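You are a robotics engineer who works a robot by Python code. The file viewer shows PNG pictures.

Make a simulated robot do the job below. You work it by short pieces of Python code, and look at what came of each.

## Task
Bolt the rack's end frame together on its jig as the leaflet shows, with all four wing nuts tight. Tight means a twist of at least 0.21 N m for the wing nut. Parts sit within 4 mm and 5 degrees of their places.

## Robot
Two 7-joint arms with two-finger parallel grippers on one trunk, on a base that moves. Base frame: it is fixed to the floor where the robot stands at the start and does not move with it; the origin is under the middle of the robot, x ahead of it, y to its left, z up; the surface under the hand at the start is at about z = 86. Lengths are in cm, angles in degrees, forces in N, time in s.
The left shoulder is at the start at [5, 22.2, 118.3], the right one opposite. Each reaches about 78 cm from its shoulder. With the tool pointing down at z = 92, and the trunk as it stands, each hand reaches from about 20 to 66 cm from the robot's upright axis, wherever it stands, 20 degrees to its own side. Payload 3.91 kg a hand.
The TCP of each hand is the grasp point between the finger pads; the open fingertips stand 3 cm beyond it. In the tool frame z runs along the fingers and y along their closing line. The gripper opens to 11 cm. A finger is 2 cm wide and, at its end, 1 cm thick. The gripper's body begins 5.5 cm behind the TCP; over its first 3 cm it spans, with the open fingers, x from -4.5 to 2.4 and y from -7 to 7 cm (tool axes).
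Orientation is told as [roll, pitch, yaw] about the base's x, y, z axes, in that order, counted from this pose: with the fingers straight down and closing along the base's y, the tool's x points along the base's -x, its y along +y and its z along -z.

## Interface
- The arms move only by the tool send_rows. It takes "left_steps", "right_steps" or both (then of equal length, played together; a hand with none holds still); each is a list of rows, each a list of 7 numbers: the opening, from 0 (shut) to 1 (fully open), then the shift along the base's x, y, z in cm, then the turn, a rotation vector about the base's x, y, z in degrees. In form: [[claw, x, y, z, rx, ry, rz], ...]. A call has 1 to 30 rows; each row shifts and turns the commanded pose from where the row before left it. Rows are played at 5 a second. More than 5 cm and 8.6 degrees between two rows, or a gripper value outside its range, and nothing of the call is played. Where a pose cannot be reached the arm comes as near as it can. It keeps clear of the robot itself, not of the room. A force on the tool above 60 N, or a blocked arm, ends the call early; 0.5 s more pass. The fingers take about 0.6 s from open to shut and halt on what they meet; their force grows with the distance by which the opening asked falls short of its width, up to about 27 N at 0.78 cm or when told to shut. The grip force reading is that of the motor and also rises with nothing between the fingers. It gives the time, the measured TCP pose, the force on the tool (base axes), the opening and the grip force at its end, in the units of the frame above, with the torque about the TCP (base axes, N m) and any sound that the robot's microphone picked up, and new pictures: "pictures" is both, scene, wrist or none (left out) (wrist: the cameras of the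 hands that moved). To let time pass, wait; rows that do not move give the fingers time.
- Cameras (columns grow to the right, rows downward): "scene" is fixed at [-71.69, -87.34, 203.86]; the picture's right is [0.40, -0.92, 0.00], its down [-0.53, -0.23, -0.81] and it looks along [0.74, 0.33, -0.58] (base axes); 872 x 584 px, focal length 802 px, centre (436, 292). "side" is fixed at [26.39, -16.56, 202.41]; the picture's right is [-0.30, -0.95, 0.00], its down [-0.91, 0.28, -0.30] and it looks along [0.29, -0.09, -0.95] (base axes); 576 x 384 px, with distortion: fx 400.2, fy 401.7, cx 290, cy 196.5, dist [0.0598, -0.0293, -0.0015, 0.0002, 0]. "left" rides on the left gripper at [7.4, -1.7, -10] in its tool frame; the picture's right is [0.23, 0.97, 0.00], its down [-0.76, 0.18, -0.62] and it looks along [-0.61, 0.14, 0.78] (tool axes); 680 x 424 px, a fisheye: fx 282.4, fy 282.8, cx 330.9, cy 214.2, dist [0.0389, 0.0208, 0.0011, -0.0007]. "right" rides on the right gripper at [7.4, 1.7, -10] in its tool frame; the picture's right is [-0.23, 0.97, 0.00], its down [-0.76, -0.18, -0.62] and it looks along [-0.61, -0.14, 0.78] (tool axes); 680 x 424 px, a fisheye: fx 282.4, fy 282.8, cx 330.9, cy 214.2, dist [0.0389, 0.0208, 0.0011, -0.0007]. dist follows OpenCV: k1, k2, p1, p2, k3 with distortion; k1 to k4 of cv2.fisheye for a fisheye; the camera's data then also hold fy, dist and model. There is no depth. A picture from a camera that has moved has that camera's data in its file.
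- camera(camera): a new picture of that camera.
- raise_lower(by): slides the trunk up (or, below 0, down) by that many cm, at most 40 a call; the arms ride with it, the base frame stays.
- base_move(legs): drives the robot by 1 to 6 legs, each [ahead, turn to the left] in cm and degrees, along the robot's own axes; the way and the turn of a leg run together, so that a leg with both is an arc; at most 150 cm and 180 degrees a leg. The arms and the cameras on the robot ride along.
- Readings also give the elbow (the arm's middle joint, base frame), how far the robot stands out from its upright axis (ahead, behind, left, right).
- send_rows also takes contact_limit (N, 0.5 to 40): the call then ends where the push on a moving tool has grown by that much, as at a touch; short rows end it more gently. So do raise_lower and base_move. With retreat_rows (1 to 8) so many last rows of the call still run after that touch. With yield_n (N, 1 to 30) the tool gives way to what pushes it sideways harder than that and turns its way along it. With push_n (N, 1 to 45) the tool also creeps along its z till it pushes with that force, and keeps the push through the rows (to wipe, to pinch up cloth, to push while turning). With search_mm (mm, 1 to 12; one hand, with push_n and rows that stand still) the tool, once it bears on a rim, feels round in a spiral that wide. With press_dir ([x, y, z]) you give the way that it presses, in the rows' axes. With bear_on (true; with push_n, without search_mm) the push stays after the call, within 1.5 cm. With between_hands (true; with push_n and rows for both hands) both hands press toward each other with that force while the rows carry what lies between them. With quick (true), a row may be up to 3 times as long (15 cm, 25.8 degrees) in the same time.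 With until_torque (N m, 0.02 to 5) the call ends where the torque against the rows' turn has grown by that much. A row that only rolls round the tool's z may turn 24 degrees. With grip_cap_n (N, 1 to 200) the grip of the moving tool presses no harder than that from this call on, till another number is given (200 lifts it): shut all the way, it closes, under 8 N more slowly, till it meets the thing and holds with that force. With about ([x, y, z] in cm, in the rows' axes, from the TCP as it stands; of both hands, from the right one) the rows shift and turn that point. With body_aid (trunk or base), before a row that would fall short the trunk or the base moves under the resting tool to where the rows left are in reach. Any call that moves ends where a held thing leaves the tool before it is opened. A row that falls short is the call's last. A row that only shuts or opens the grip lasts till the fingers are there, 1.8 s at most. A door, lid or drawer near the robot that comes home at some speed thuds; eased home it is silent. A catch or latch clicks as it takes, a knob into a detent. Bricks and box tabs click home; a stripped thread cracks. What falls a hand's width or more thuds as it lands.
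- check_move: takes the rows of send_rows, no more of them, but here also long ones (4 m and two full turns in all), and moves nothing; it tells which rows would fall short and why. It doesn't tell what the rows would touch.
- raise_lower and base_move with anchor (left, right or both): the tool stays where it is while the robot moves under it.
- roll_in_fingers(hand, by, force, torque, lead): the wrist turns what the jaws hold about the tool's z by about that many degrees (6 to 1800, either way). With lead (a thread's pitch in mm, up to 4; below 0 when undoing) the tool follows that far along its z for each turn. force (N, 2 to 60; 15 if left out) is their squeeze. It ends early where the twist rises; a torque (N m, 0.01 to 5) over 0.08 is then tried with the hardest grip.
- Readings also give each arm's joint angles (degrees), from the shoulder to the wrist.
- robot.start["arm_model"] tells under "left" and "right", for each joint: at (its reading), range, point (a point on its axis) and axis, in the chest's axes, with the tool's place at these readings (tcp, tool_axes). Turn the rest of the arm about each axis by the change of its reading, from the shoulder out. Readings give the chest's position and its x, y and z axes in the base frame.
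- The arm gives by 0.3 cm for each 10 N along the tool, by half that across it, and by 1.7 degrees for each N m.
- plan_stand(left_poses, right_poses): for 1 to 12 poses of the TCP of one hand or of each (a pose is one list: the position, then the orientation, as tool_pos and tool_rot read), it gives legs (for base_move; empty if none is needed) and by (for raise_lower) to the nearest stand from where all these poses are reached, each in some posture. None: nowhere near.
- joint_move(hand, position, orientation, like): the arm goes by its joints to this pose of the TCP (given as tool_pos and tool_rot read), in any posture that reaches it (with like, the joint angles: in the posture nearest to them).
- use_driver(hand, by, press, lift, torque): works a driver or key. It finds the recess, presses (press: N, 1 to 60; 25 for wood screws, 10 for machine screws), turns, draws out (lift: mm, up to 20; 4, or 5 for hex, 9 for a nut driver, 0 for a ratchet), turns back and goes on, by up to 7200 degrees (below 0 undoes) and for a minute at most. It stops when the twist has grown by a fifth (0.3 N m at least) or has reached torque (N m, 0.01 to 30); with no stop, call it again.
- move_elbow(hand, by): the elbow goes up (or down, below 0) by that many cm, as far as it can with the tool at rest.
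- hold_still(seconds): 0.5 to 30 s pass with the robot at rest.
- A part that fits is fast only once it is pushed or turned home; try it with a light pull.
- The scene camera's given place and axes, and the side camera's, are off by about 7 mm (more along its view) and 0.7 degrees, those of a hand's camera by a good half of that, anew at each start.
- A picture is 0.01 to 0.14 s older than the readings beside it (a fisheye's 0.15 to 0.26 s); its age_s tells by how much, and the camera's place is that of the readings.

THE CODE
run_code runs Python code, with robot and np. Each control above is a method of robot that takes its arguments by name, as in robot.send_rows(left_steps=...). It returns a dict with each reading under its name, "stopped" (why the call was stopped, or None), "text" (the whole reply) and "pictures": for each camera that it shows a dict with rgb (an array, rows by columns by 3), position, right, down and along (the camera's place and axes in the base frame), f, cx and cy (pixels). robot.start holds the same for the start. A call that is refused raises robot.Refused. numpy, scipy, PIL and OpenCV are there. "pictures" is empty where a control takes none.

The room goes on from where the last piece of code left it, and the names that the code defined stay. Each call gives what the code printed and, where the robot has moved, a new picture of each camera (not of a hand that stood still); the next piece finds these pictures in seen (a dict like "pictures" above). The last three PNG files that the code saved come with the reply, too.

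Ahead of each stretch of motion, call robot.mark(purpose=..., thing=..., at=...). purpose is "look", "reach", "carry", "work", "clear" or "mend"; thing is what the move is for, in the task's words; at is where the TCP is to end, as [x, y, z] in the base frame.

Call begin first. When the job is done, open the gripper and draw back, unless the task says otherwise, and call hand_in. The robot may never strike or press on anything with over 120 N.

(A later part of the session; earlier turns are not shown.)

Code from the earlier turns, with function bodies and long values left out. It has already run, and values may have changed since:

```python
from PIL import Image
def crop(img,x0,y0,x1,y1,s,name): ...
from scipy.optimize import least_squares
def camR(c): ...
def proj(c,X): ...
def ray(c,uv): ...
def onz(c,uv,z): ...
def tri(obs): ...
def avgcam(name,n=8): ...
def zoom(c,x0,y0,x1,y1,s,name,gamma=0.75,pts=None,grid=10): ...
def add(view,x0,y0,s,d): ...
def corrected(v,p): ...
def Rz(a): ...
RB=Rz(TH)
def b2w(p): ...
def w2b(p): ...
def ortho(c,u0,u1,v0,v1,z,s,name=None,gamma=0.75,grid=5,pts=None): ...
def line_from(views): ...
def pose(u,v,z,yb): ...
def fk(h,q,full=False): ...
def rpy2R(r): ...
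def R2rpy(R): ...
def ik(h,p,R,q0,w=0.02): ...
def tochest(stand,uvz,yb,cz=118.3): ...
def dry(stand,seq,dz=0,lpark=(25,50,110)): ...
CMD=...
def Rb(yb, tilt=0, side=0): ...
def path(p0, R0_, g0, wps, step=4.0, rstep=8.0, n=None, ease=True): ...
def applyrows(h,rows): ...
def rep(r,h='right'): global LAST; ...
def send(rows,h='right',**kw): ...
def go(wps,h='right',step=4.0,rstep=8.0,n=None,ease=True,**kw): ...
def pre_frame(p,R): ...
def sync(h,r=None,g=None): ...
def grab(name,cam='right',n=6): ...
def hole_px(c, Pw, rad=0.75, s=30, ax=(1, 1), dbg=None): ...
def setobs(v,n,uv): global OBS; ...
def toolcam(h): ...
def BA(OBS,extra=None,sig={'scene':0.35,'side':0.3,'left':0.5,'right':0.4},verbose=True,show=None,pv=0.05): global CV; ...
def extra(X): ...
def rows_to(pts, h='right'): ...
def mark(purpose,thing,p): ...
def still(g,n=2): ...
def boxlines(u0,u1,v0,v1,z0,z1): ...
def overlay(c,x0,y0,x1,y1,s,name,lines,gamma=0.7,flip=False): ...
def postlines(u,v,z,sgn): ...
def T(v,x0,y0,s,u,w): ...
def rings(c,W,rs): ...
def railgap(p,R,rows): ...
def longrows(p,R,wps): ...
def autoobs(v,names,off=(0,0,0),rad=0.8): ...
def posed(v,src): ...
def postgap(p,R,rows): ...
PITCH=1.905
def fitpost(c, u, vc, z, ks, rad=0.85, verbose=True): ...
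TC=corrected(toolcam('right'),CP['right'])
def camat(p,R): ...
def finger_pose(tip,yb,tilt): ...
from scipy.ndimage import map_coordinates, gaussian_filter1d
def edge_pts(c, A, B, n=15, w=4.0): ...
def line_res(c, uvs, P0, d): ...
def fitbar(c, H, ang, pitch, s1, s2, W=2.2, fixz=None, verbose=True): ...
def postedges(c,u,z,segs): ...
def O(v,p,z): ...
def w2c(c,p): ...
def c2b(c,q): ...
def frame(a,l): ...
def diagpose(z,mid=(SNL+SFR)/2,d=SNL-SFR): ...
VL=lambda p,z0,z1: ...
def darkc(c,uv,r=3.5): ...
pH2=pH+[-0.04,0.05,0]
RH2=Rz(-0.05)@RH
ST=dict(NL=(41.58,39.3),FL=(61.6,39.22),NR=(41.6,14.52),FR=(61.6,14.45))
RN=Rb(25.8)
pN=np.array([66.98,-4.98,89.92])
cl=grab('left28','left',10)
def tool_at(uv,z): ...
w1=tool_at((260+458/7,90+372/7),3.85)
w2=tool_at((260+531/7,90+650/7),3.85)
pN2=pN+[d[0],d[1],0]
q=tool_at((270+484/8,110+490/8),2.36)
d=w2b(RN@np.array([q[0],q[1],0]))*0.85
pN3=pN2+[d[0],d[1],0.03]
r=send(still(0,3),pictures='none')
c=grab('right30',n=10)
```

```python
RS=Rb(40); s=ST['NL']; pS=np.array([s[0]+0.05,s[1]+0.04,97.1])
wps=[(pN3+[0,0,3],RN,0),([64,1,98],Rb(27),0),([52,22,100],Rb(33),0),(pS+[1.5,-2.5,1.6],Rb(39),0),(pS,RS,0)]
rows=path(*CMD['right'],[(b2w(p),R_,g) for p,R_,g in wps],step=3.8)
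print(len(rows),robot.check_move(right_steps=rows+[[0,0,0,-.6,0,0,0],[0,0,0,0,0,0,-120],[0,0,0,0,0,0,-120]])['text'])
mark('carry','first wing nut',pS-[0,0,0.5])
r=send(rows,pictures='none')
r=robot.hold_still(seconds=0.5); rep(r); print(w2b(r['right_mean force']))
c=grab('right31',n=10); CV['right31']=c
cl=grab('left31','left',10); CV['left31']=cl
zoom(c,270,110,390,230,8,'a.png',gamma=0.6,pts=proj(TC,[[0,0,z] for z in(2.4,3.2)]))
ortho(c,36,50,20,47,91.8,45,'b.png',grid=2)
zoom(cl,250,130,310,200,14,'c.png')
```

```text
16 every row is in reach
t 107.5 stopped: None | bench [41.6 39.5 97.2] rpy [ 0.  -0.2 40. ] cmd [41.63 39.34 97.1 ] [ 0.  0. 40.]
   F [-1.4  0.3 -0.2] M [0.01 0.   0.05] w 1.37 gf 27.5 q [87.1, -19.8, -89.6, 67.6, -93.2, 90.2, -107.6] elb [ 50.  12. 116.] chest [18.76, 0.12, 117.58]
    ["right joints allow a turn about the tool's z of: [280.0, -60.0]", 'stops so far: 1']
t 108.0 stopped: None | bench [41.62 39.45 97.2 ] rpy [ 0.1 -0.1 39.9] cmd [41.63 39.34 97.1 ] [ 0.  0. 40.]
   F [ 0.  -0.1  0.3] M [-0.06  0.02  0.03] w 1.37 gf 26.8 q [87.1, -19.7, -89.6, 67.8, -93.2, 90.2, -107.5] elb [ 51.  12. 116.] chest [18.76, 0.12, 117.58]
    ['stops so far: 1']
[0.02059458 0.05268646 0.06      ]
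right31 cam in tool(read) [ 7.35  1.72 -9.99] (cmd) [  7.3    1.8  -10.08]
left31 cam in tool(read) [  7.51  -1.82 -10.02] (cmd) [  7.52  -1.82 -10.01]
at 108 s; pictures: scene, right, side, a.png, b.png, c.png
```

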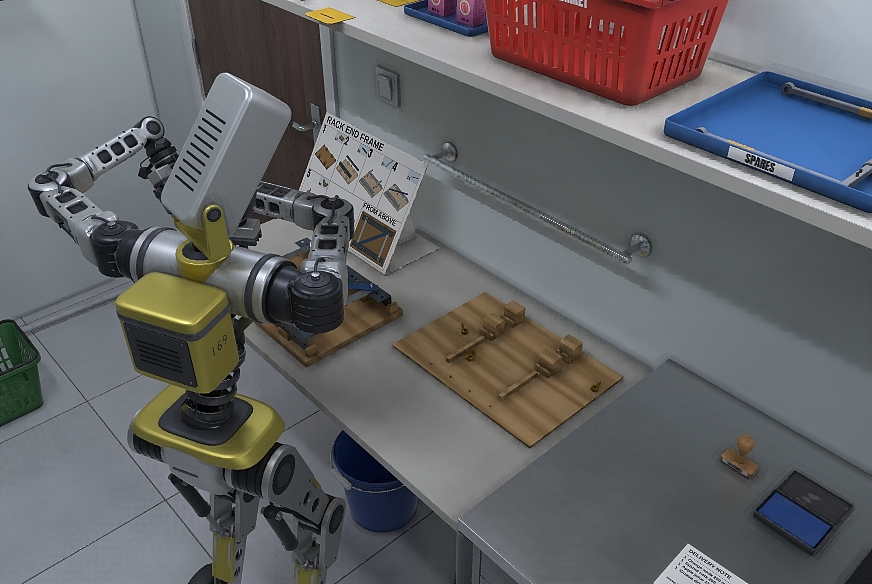

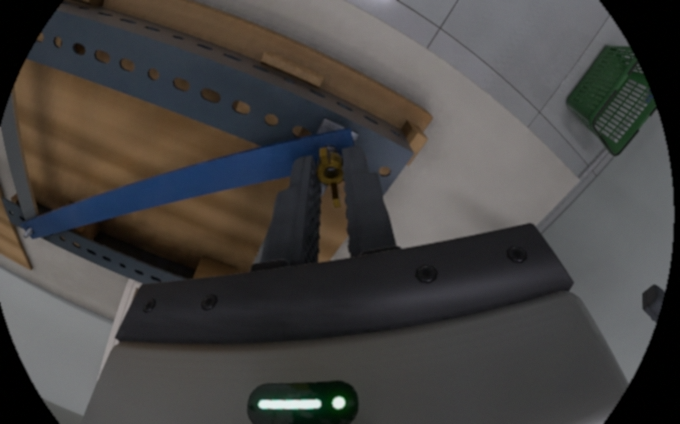

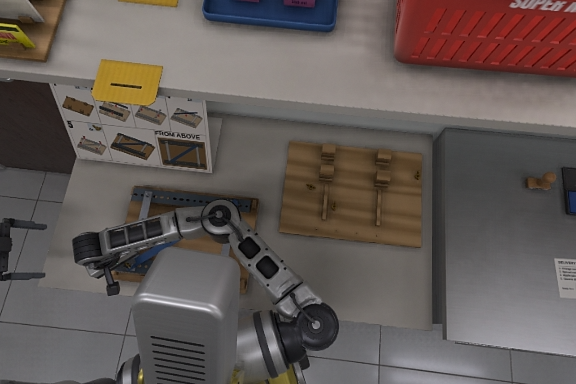

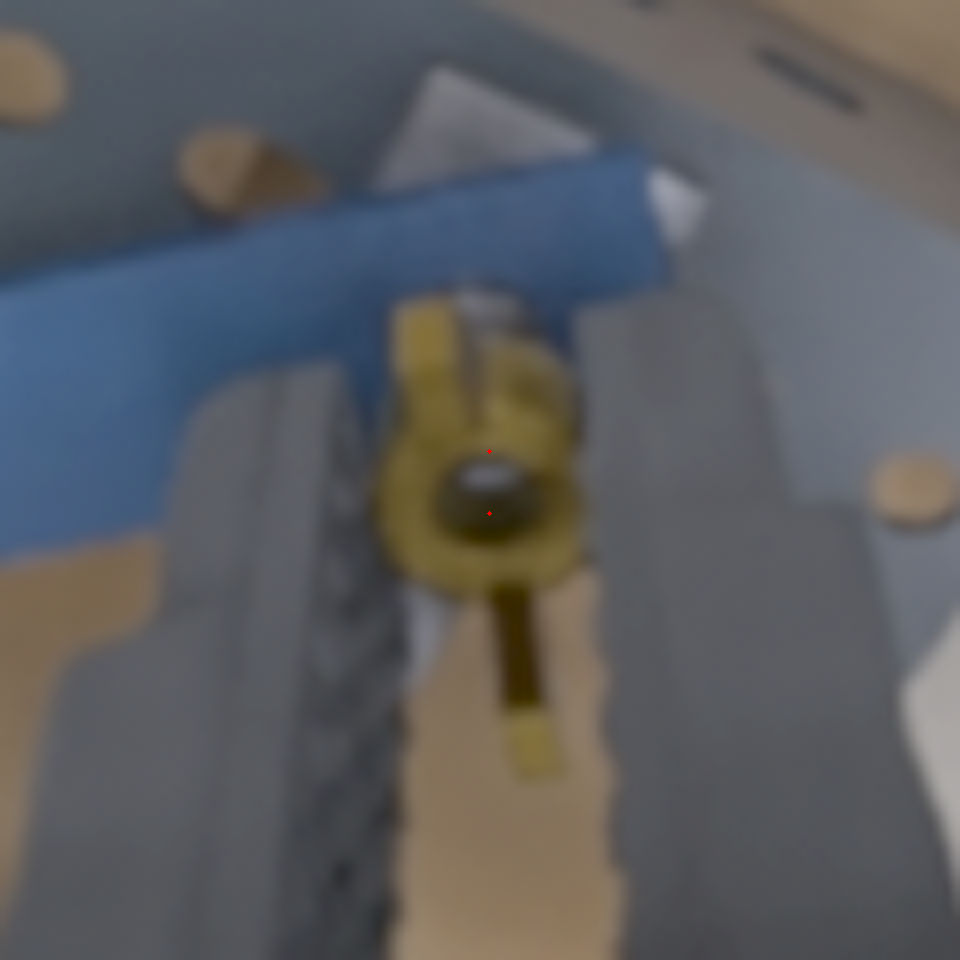

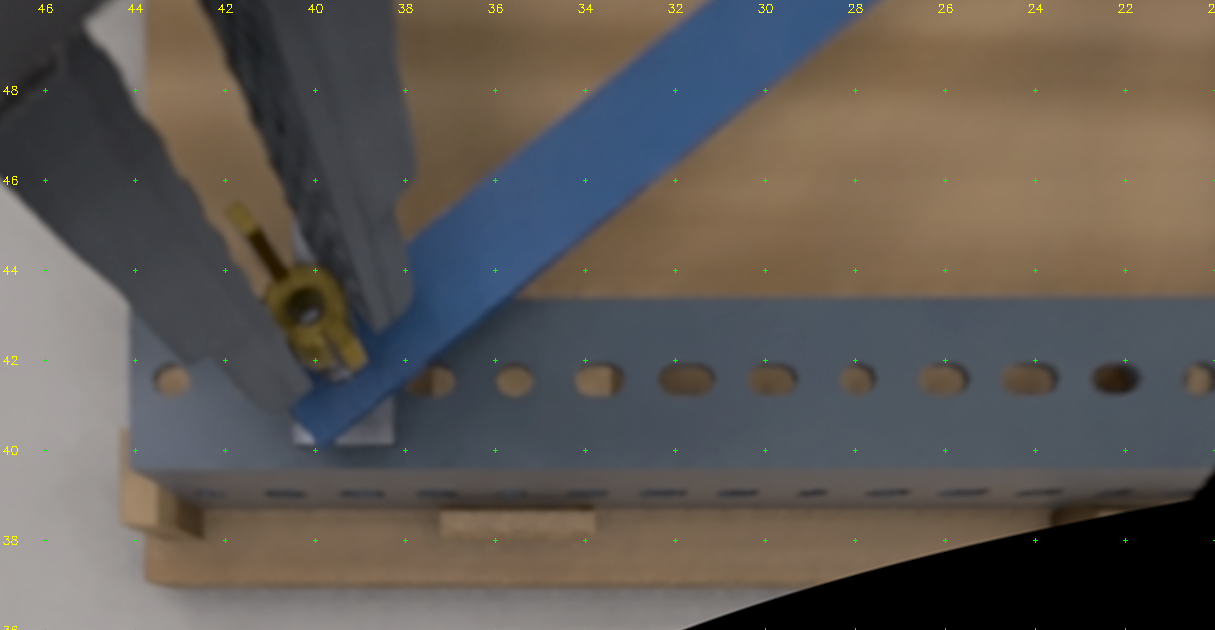

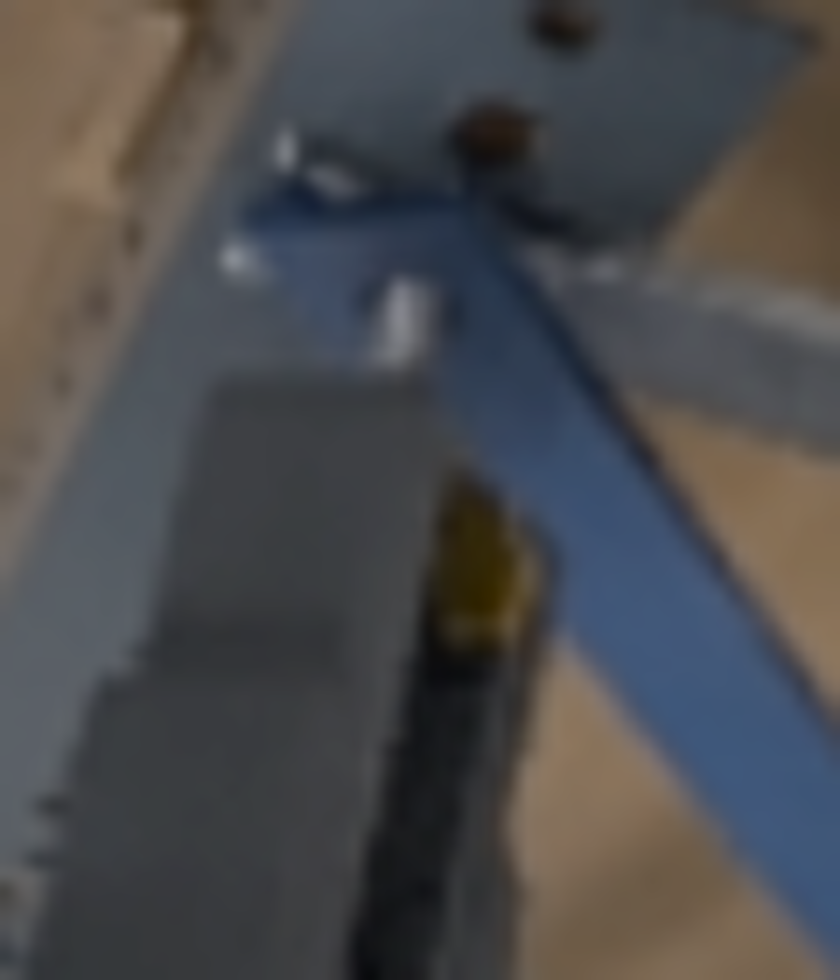

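```python
def hole_outline(c,p,half,r0=0.36):
    # outline of a slot (half = half distance of its end centres, along v) -> centre; returns picture points too
    p=np.array(p,float); img=c['rgb'].astype(float)
    for it in range(3):
        pts=[];wts=[]
        for a in np.radians(np.arange(0,360,15)):
            d=np.array([np.cos(a),np.sin(a),0]); o=p+[0,half*np.sign(round(d[1],6)),0]; s=np.arange(r0-0.22,r0+0.3,0.01)
            uv=proj(c,b2w(o+s[:,None]*d))-0.5
            col=np.stack([map_coordinates(img[...,k],[uv[:,1],uv[:,0]],order=1,mode='nearest') for k in range(3)],1)
            df=np.linalg.norm(col-col[-6:].mean(0),axis=1); m=df[:34].max()
            if m<8: continue
            i=np.where(df[:-6]>0.5*m)[0].max(); t=(df[i]-0.5*m)/(df[i]-df[i+1]+1e-9)
            pts.append(o+(s[i]+0.01*np.clip(t,0,1))*d); wts.append(min(m/30,1))
        pts=np.array(pts)
        def f(x):
            dv=np.maximum(np.abs(pts[:,1]-x[1])-max(x[3],0),0); return np.r_[(np.hypot(pts[:,0]-x[0],dv)-x[2])*wts,(x[3]-half)*0.1]
        s_=least_squares(f,[p[0],p[1],r0,half+1e-3],loss='soft_l1',f_scale=0.02); p[:2]=s_.x[:2]
    return p,s_.x[2:],np.sqrt(np.mean(s_.fun**2))
HALF={0:0.0,1:0.16,2:0.25,3:0.16}
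def slot_half(k,post):
    kk=k if post=='N' else 13-k
    return HALF[(kk-6)%4]
def locate(c,post,ks,segs,u=None,vc=26.95,z=91.8,verbose=True):
    u=u or (41.55 if post=='N' else 61.6)
    H=[hole_outline(c,[u,vc+(6.5-k)*PITCH,z],slot_half(k,post)) for k in ks]
    uv=np.array([proj(c,b2w(h[0]))[0] for h in H]); s=(6.5-np.array(ks))*PITCH
    E=[[e[0] for a,b in sg for e in edge_pts(c,[u+du,a,z],[u+du,b,z],int(abs(b-a)*1.5)+2,3.5) if e[1]>2.5 and np.isfinite(e[0]).all()] for du,sg in zip((-1.9,1.9),segs)]
    def f(x):
        d=np.array([np.sin(np.radians(x[3])),1,np.sin(np.radians(x[4]))]); d/=np.linalg.norm(d)
        hp=np.array([w2b(onz(c,q,x[2]+si*d[2])) for q,si in zip(uv,s)])
        return np.r_[(hp[:,1]-(x[1]+s))/0.025,(hp[:,0]-(x[0]+s*d[0]))/0.08,line_res(c,E[0],x[:3]+[-1.905,0,0],d)/0.5,line_res(c,E[1],x[:3]+[1.905,0,0],d)/0.5,x[4]/0.15]
    r_=least_squares(f,[u,vc,z,0,0],loss='soft_l1',f_scale=1); x=r_.x
    if verbose: print('post',np.round(x,2),'v res',np.round(r_.fun[:len(ks)]*.025,2),'u res',np.round(r_.fun[len(ks):2*len(ks)]*.08,2),'edge rms',np.round(np.sqrt(np.mean(r_.fun[2*len(ks):]**2))*.5,2))
    return x
def stud_in_tool(c,x,k,h=1.72):
    s=(6.5-k)*PITCH; p=x[:3]+s*np.array([np.sin(np.radians(x[3])),1,np.sin(np.radians(x[4]))])+[0,0,h]
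    return TC['position']+camR(TC).T@w2c(c,p),p
c=CV['right31']
x=locate(c,'N',[-2,2,3,4,5,6,7,8,9],[[(21,37.5),(41,43.5)],[(21,34.5)]],vc=27.05,u=41.5)
print('stud tip in tool',np.round(stud_in_tool(c,x,0),2))
print('bore',np.round(tool_at((270+490/8,110+499/8),2.42),2))
for v,k,ks,sg,uv in(('right21',0,[-2,-1,2,3,4,5,6,7,8],[[(20,37)],[(20,37)]],(275+347/14,397/14)),):
    x_=locate(CV[v],'N',ks,sg,u=41.6); p=stud_in_tool(CV[v],x_,k,0)[1]; print(np.round(p,2),[np.round(w2b(onz(CV[v],uv,p[2]+h))-p,2).tolist() for h in(1.6,1.7,1.8)])
```

```text
post [ 4.148e+01  2.698e+01  9.184e+01 -1.100e-01  6.000e-02] v res [ 0.02  0.01  0.01 -0.   -0.01 -0.01 -0.01 -0.01  0.01] u res [0.07 0.04 0.05 0.09 0.09 0.09 0.08 0.08 0.08] edge rms 0.15
stud tip in tool [[2.300e-01 8.000e-02 3.620e+00]
 [4.146e+01 3.936e+01 9.357e+01]]
bore [0.08 0.02 2.42]
post [ 4.162e+01  2.699e+01  9.183e+01 -1.300e-01 -7.000e-02] v res [ 0.    0.01 -0.01  0.02 -0.   -0.   -0.   -0.01 -0.01] u res [0.07 0.07 0.04 0.05 0.06 0.05 0.05 0.05 0.05] edge rms 0.11
[41.59 39.38 91.82] [[-0.02, -0.01, 1.6], [0.03, 0.01, 1.7], [0.08, 0.02, 1.8]]
at 108 s; pictures: none, as the robot has not moved
```

```python
np.set_printoptions(suppress=True)
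def stud_in_tool(c,x,k,post='N',h=1.76):
    s=(6.5-k)*PITCH; p=x[:3]+s*np.array([np.sin(np.radians(x[3])),1,np.sin(np.radians(x[4]))])+[0.06 if post=='N' else -0.06,0,h]
    return TC['position']+camR(TC).T@w2c(c,p),p
st=stud_in_tool(c,x,0)[0]; d=w2b(RS@np.r_[st[:2]-[0.08,0.02],0]); print(st,d)
pS2=pS+[d[0]*1.2,d[1]*1.2,0]
r=send(rows_to([(pS2+[0,0,-dz],RS,0) for dz in(0.1,0.2,0.3,0.4,0.5,0.6,0.7,0.8,0.9)]),contact_limit=3,pictures='none')
r=robot.hold_still(seconds=0.5); rep(r); print(w2b(r['right_mean force']))
c=grab('right32',n=10); CV['right32']=c
x=locate(c,'N',[-2,2,3,4,5,6,7,8,9],[[(21,37.5),(41,43.5)],[(21,34.5)]],vc=27.0,u=41.5)
print('stud tip in tool',np.round(stud_in_tool(c,x,0),2))
zoom(c,290,130,370,220,11,'a.png',gamma=0.6,pts=proj(TC,[[0,0,z] for z in(2.4,3.2)]))
```

```text
[0.18664434 0.03898338 3.57915367] [-0.09389659 -0.05400755  0.        ]
t 110.8 stopped: stopped in row 9 (right hand): the force on the tool changed by as much as was asked; the commanded pose now lies on the row's line, as far along as the tool got | bench [41.5  39.37 96.27] rpy [ 0.  -0.2 40. ] cmd [41.52 39.28 96.2 ] [ 0.  0. 40.]
   F [ 0.8 -0.4  0. ] M [ 0.04 -0.02  0.03] w 1.37 gf 27.4 q [86.1, -19.7, -90.6, 68.0, -93.8, 89.3, -107.3] elb [ 51.  12. 116.] chest [18.76, 0.11, 117.58]
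    ["right joints allow a turn about the tool's z of: [280.0, -60.0]", 'stops so far: 1', "stopped in row 9 (right hand): the force on the tool changed by as much as was asked; the commanded pose now lies on the row's line, as far along as the tool got"]
t 111.3 stopped: None | bench [41.51 39.38 96.27] rpy [ 0.1 -0.2 40. ] cmd [41.52 39.28 96.2 ] [ 0.  0. 40.]
   F [-0.5 -0.2 -0.2] M [-0.03  0.01  0.03] w 1.37 gf 26.9 q [86.1, -19.7, -90.6, 68.0, -93.8, 89.3, -107.3] elb [ 51.  12. 116.] chest [18.76, 0.11, 117.58]
    ['stops so far: 1']
[ 0.33222758 -0.33485047 -0.45      ]
right32 cam in tool(read) [ 7.42  1.72 -9.83] (cmd) [ 7.39  1.79 -9.88]
post [41.46 26.86 91.73 -0.26  0.01] v res [ 0.    0.01 -0.01 -0.   -0.   -0.   -0.    0.01 -0.  ] u res [0.06 0.05 0.07 0.09 0.09 0.08 0.08 0.09 0.07] edge rms 0.09
stud tip in tool [[ 0.11  0.02  2.62]
 [41.46 39.24 93.49]]
at 111 s; pictures: scene, right, side, a.png
```

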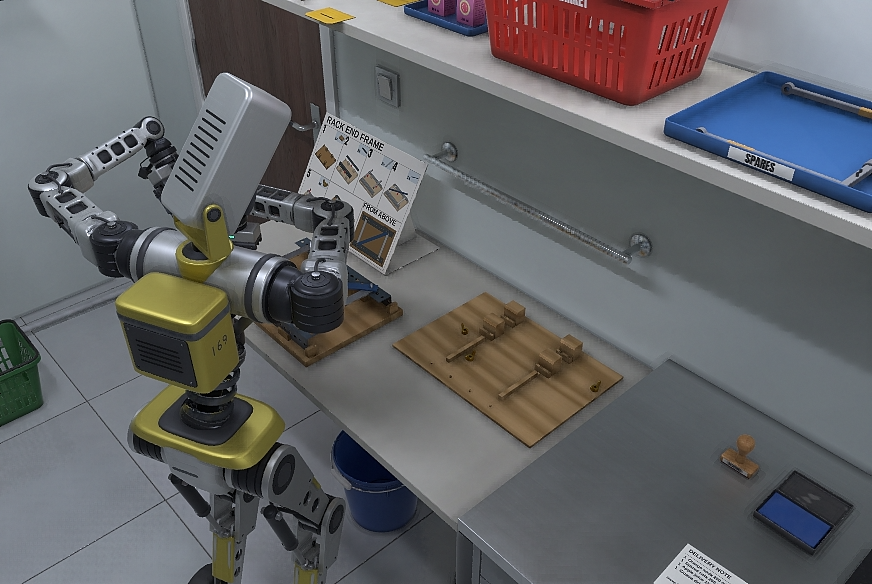

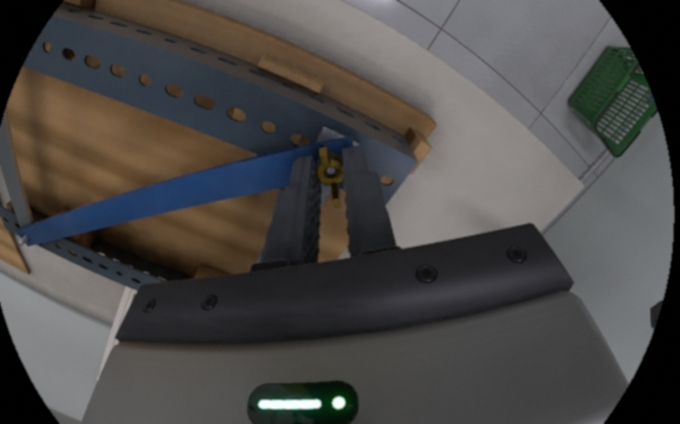

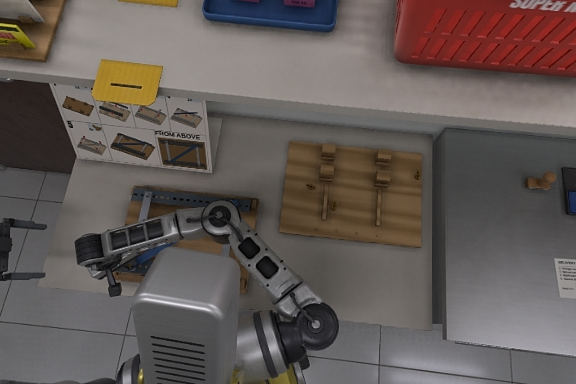

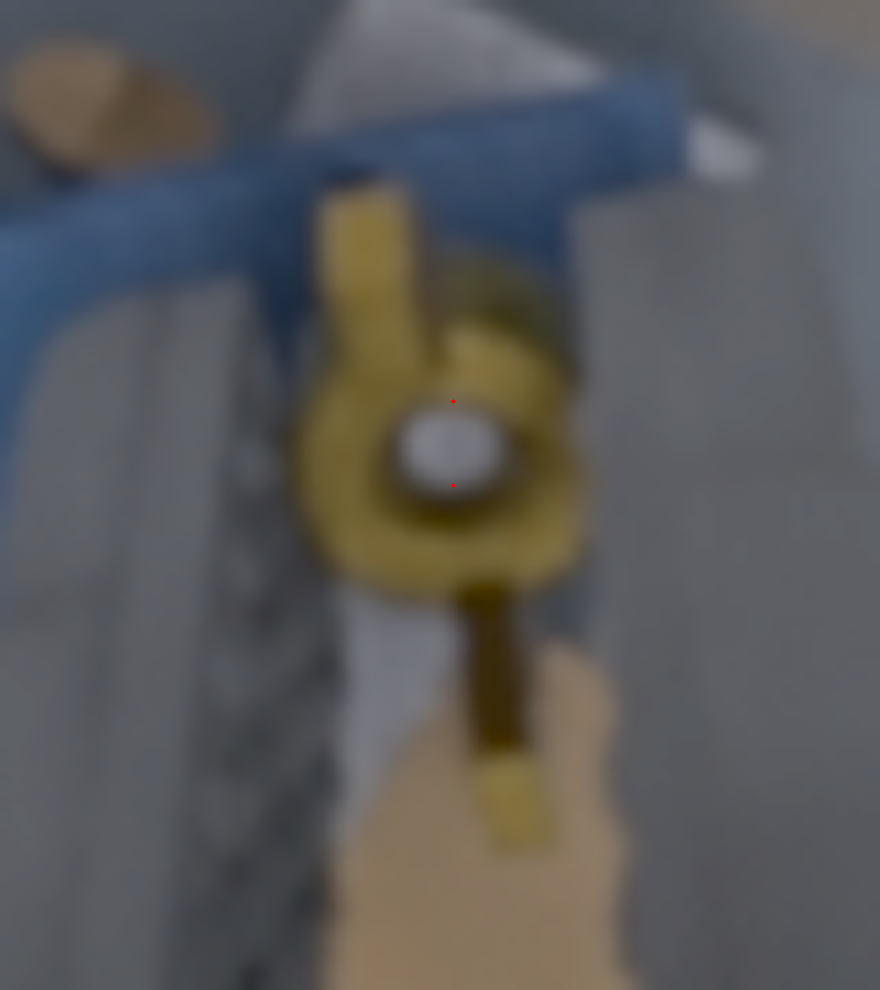

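```python
c0=grab('n2_on0')
zoom(c0,270,110,400,230,7,'a.png')
cl0=grab('n2_on0_l','left')
zoom(cl0,250,130,310,200,12,'b.png')
cs=robot.camera(camera='side')
print(type(cs), list(cs.keys()) if isinstance(cs,dict) else None)
Image.fromarray(c0['rgb'].astype(np.uint8)).resize((1360,848)).save('c.png')
```

```text
n2_on0 cam in tool(read) [ 7.42  1.72 -9.83] (cmd) [ 7.39  1.79 -9.88]
n2_on0_l cam in tool(read) [  7.51  -1.82 -10.02] (cmd) [  7.52  -1.81 -10.01]
<class 'dict'> ['stopped', 'text', 'taken', 'pictures']
at 111 s; pictures: a.png, b.png, c.png
```

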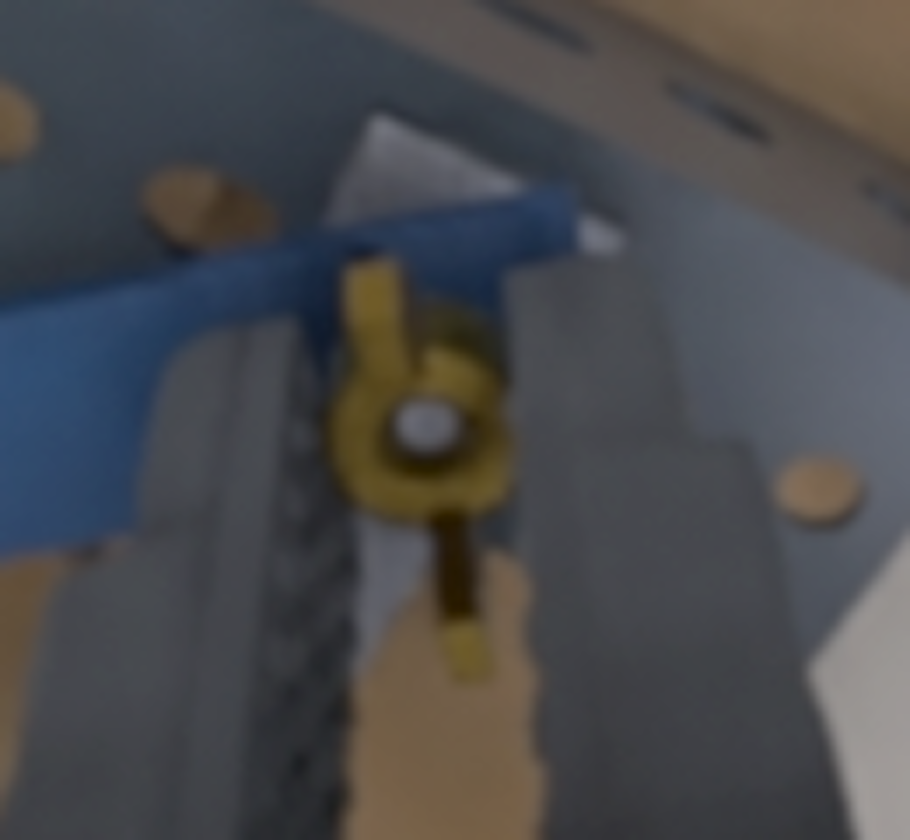

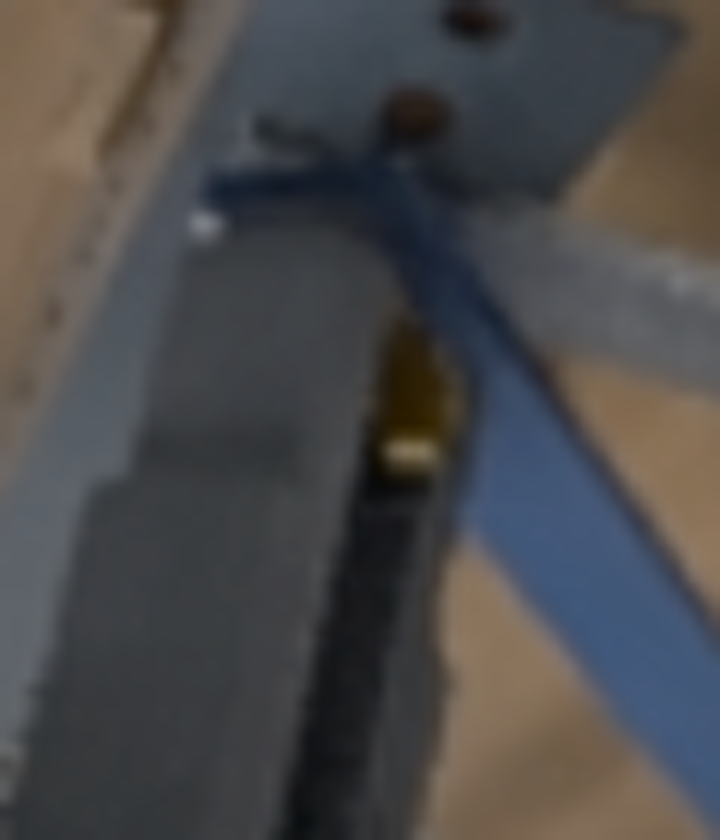

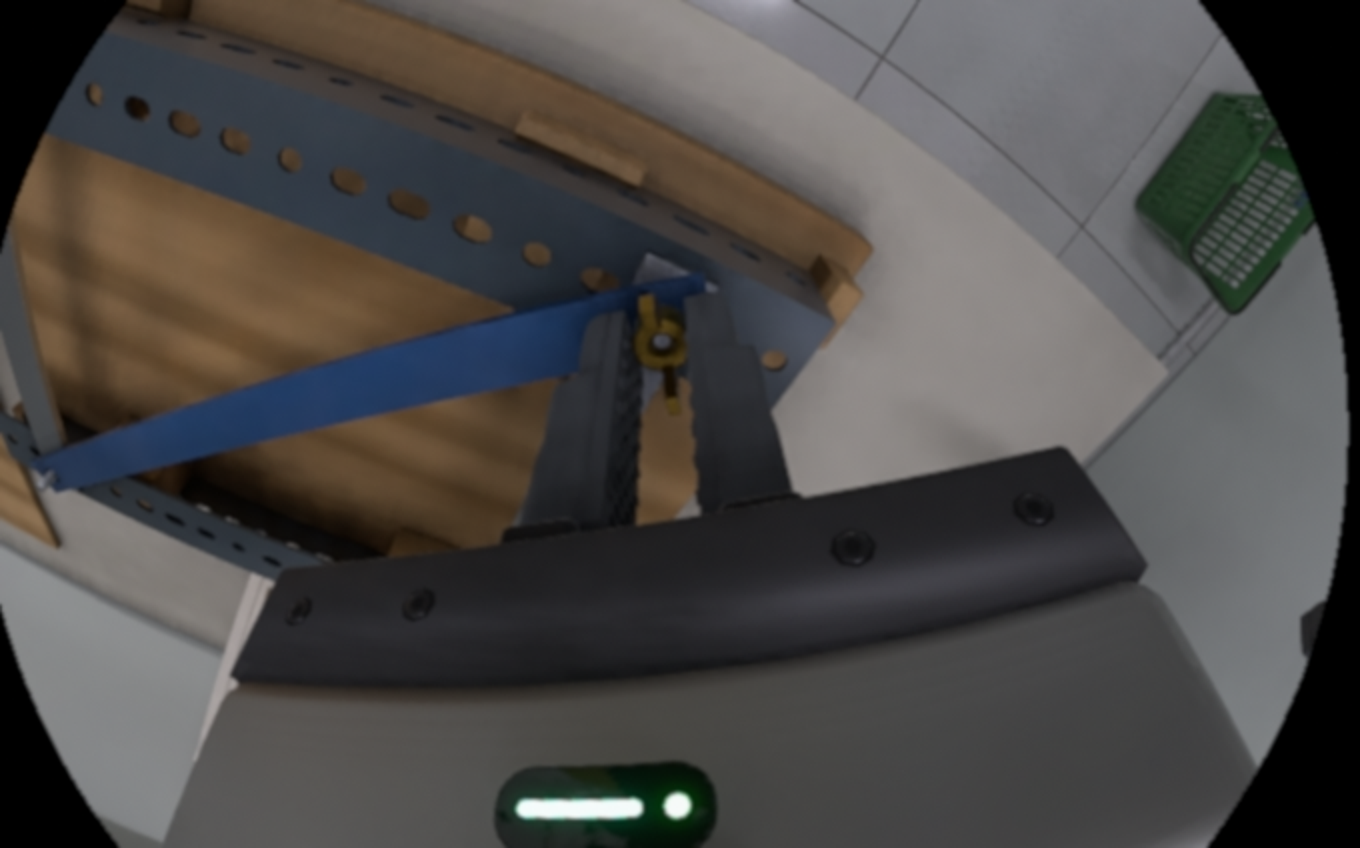

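```python
mark('work','first wing nut',[41.55,39.35,95.65])
def yaw_now(h='right'):
    return R2rpy(RB.T@rpy2R(LAST[h+'_tool_rot']))[2]
def turn_rows(deg,g,rate=24,dz=0,ease=True):
    n=int(np.ceil(abs(deg)/rate+(0.5 if ease else 0))); w=np.ones(n)
    if ease and n>2: w[0]=0.5
    w=w/w.sum()
    return [[float(g),0,0,float(dz*x),0,0,float(deg*x)] for x in w]
ab=CMD['right'][1]@np.array([0.08,0.02,2.8])
rows=turn_rows(-120,0,rate=16)
print(np.round(rows,1)[:,6], ab)
try:
    r=send(rows,about=[float(ab[0]),float(ab[1]),0.0],push_n=4,until_torque=0.15)
except robot.Refused as e:
    print('refused',e)
```

```text
[ -8. -16. -16. -16. -16. -16. -16. -16.] [-0.08239488 -0.00332914 -2.8       ]
t 113.3 stopped: None | bench [41.54 39.19 96.17] rpy [  0.3  -0.2 -80. ] cmd [41.52 39.28 96.2 ] [  0.   0. -80.]
   F [0.8 0.9 3.1] M [-0.04  0.05  0.04] w 1.37 gf 27.5 q [85.2, -19.6, -89.6, 68.3, -95.1, 90.3, 12.6] elb [ 51.  12. 115.] chest [18.74, 0.11, 117.58]
    ["right joints allow a turn about the tool's z of: [160.0, -180.0]", 'stops so far: 1']
at 113 s; pictures: scene, right, side
```

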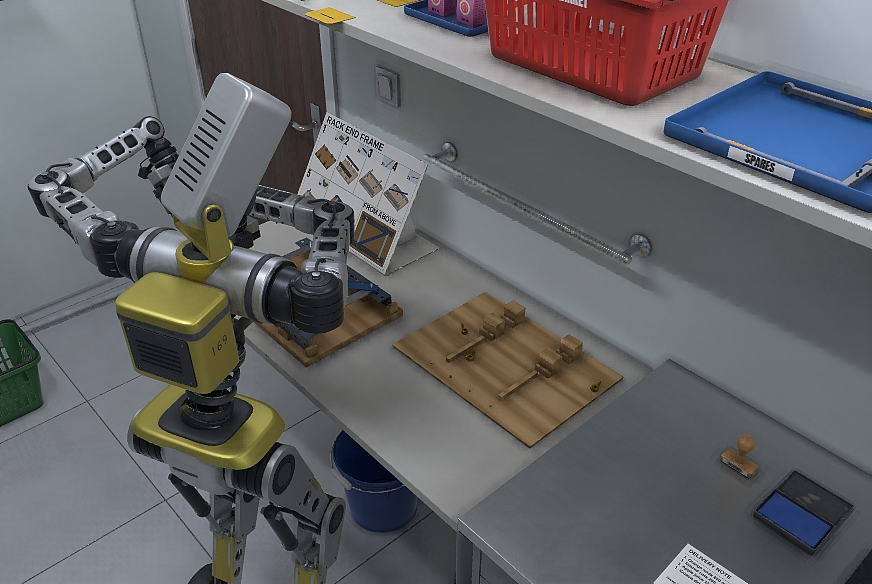

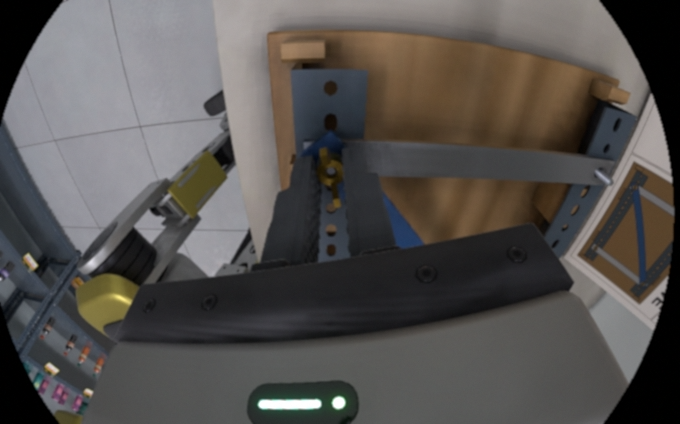

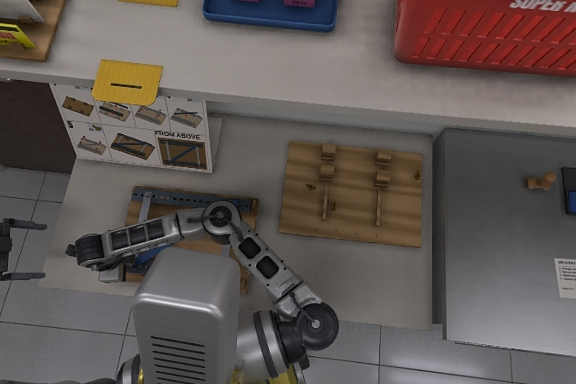

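```python
def rotabout(ab,deg,h='right'):
    a=np.array([ab[0],ab[1],0.]); CMD[h][0]=CMD[h][0]+a-Rz(deg)@a
rotabout(ab,-120)
ab=CMD['right'][1]@np.array([0.08,0.02,0])
rows=turn_rows(-140,0,rate=20)
r=send(rows,about=[float(ab[0]),float(ab[1]),0.0],push_n=4,until_torque=0.15,pictures='none')
rotabout(ab,-140)
r=robot.hold_still(seconds=0.5); rep(r)
c1=grab('n2_on1')
zoom(c1,270,110,400,230,7,'a.png')
cl1=grab('n2_on1_l','left')
zoom(cl1,250,130,310,200,12,'b.png')
Image.fromarray(c1['rgb'].astype(np.uint8)).resize((1360,848)).save('c.png')
```

```text
t 115.4 stopped: None | bench [41.44 39.32 96.21] rpy [ -0.2  -0.1 140. ] cmd [41.44 39.16 96.2 ] [  0.   0. 140.]
   F [1.1 0.7 2.6] M [0.01 0.01 0.04] w 1.37 gf 27.3 q [83.0, -19.7, -87.4, 68.2, -98.1, 92.0, 152.5] elb [ 50.  12. 114.] chest [18.75, 0.12, 117.58]
    ["right joints allow a turn about the tool's z of: [20.0, -320.0]", 'stops so far: 1']
t 115.9 stopped: None | bench [41.44 39.32 96.21] rpy [ -0.2  -0.1 139.6] cmd [41.39 39.31 96.2 ] [  0.   0. 140.]
   F [0.8 1.  2.9] M [0.   0.   0.05] w 1.37 gf 27.4 q [83.0, -19.7, -87.4, 68.2, -98.1, 92.0, 152.7] elb [ 50.  12. 114.] chest [18.75, 0.11, 117.58]
    ['stops so far: 1']
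n2_on1 cam in tool(read) [  7.28   1.54 -10.12] (cmd) [  7.31   1.59 -10.11]
n2_on1_l cam in tool(read) [  7.52  -1.82 -10.03] (cmd) [  7.51  -1.82 -10.02]
at 116 s; pictures: scene, right, side, a.png, b.png, c.png
```

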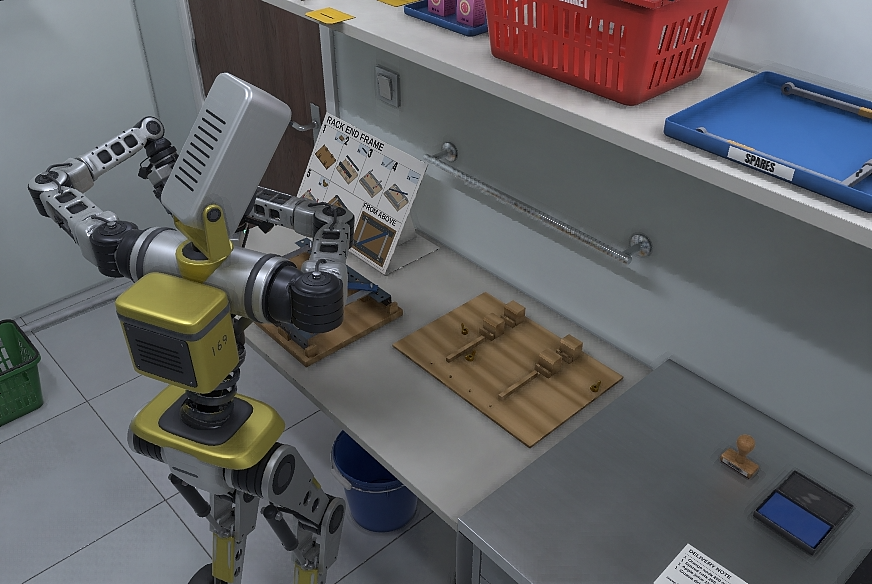

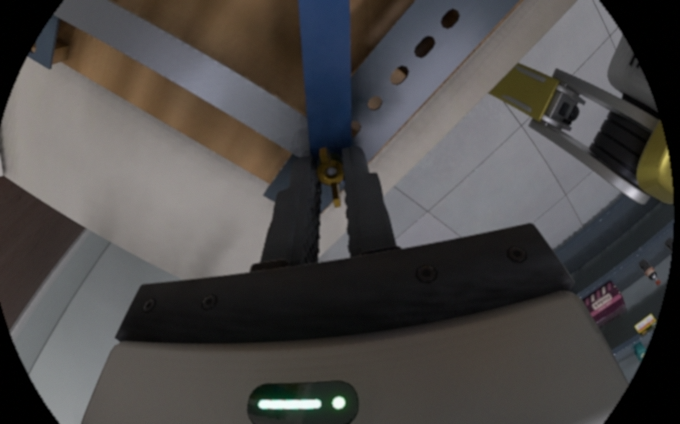

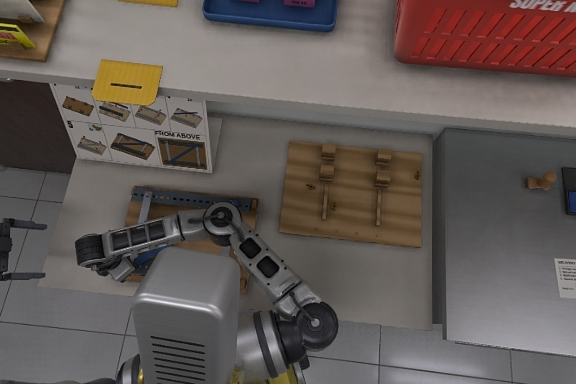

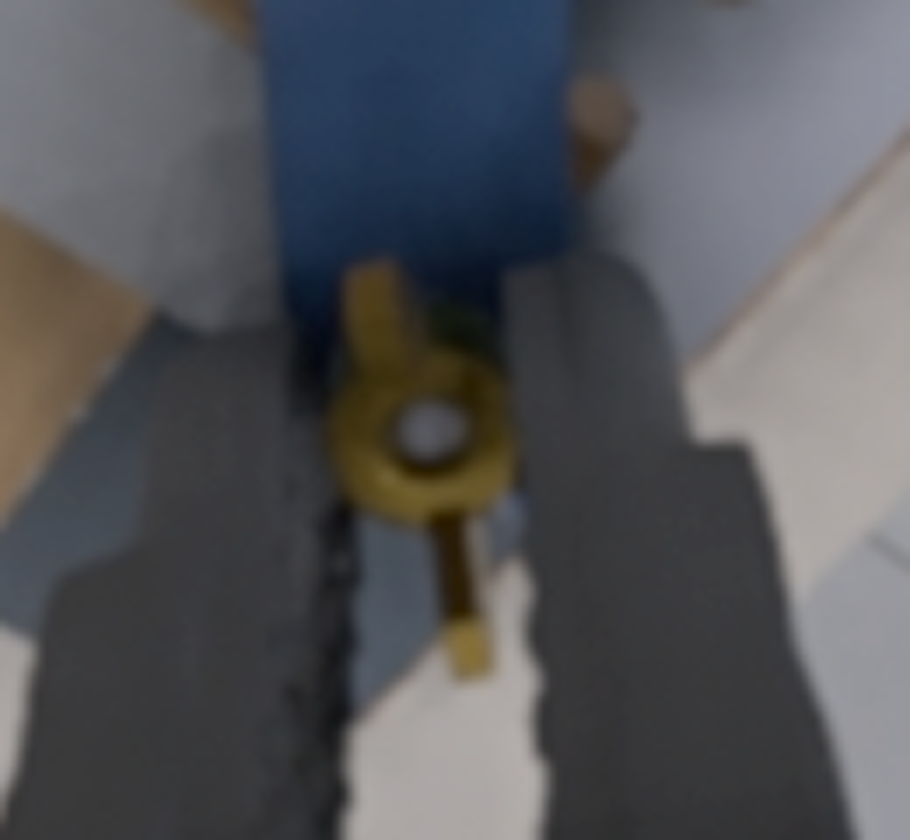

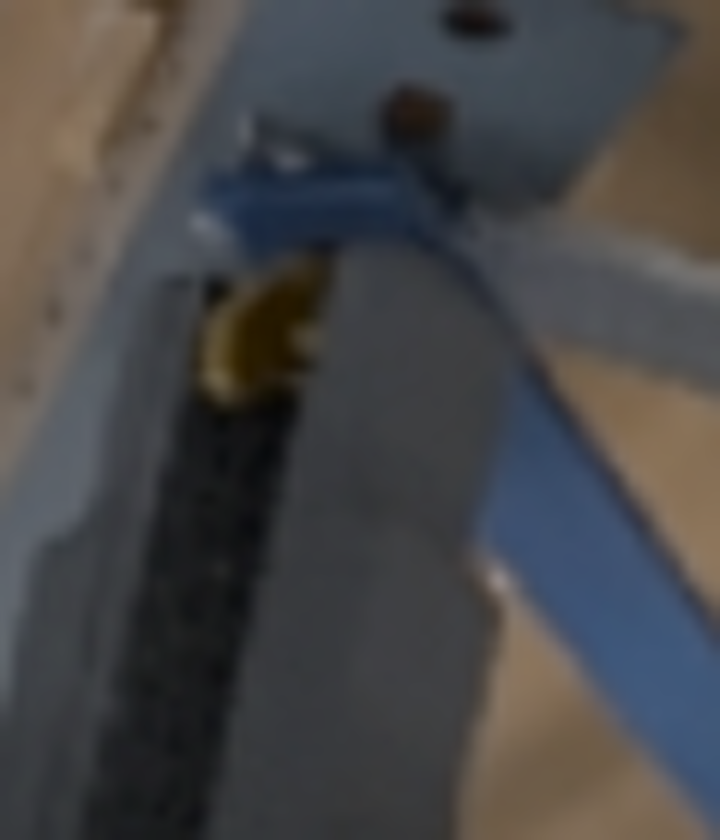

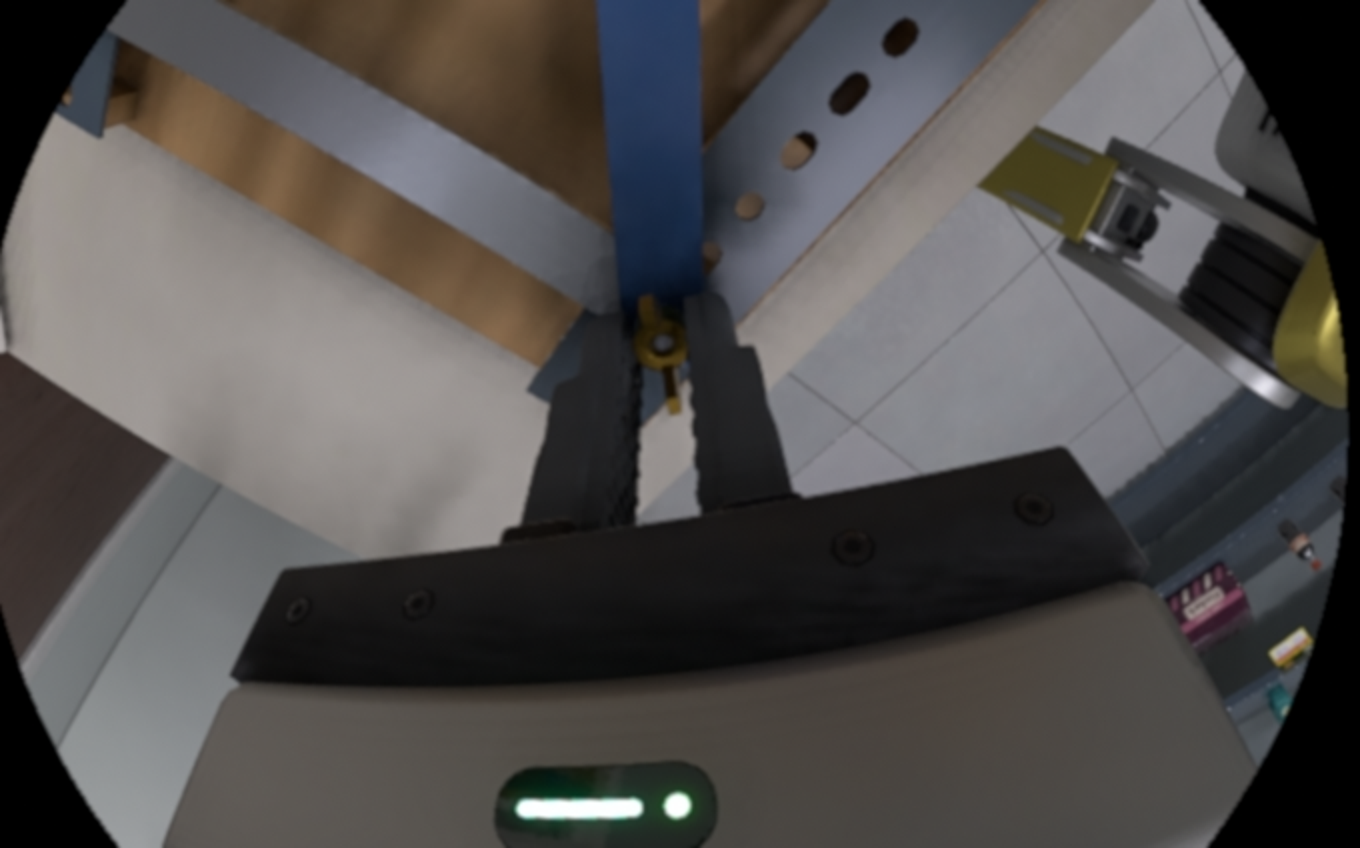

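```python
def back_rows(axis,deg=180,g=0.38,dz=0.0,h='right'):
    d=b2w([axis[0],axis[1],0])[:2]-CMD[h][0][:2]
    n=int(np.ceil((deg-8)/24)); 
    rows=[[g,0,0,0,0,0,0],[g,float(d[0]),float(d[1]),float(dz),0,0,8.0]]+[[g,0,0,0,0,0,float((deg-8)/n)]]*n
    return rows
CMD['right'][0][2]=96.1
AX=[41.46,39.27]
r=send(back_rows(AX,dz=0.0),pictures='none')
r=robot.hold_still(seconds=0.5); rep(r)
c2=grab('n2_open1')
zoom(c2,270,110,400,230,7,'a.png')
cl2=grab('n2_open1_l','left')
zoom(cl2,250,130,310,200,12,'b.png')
```

```text
t 118.6 stopped: None | bench [41.29 39.14 96.06] rpy [  0.1  -0.2 -39.8] cmd [41.46 39.27 96.1 ] [  0.   0. -40.]
   F [-0.6  0.2  0.1] M [-0.01 -0.03 -0.01] w 4.2 gf 0.1 q [87.0, -19.8, -92.0, 68.0, -92.5, 88.2, -27.4] elb [ 51.  12. 116.] chest [18.76, 0.12, 117.58]
    ["right joints allow a turn about the tool's z of: [200.0, -140.0]", 'stops so far: 1']
t 119.1 stopped: None | bench [41.31 39.14 96.07] rpy [  0.1  -0.3 -40.1] cmd [41.46 39.27 96.1 ] [  0.   0. -40.]
   F [ 0.2 -0.8 -0.1] M [ 0.   -0.01 -0.01] w 4.2 gf 0.0 q [87.0, -19.8, -92.0, 68.0, -92.5, 88.2, -27.1] elb [ 51.  12. 116.] chest [18.76, 0.12, 117.58]
    ['stops so far: 1']
n2_open1 cam in tool(read) [ 7.32  2.01 -9.93] (cmd) [ 7.4   1.8  -9.87]
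n2_open1_l cam in tool(read) [  7.52  -1.82 -10.01] (cmd) [  7.52  -1.82 -10.01]
at 119 s; pictures: scene, right, side, a.png, b.png
```

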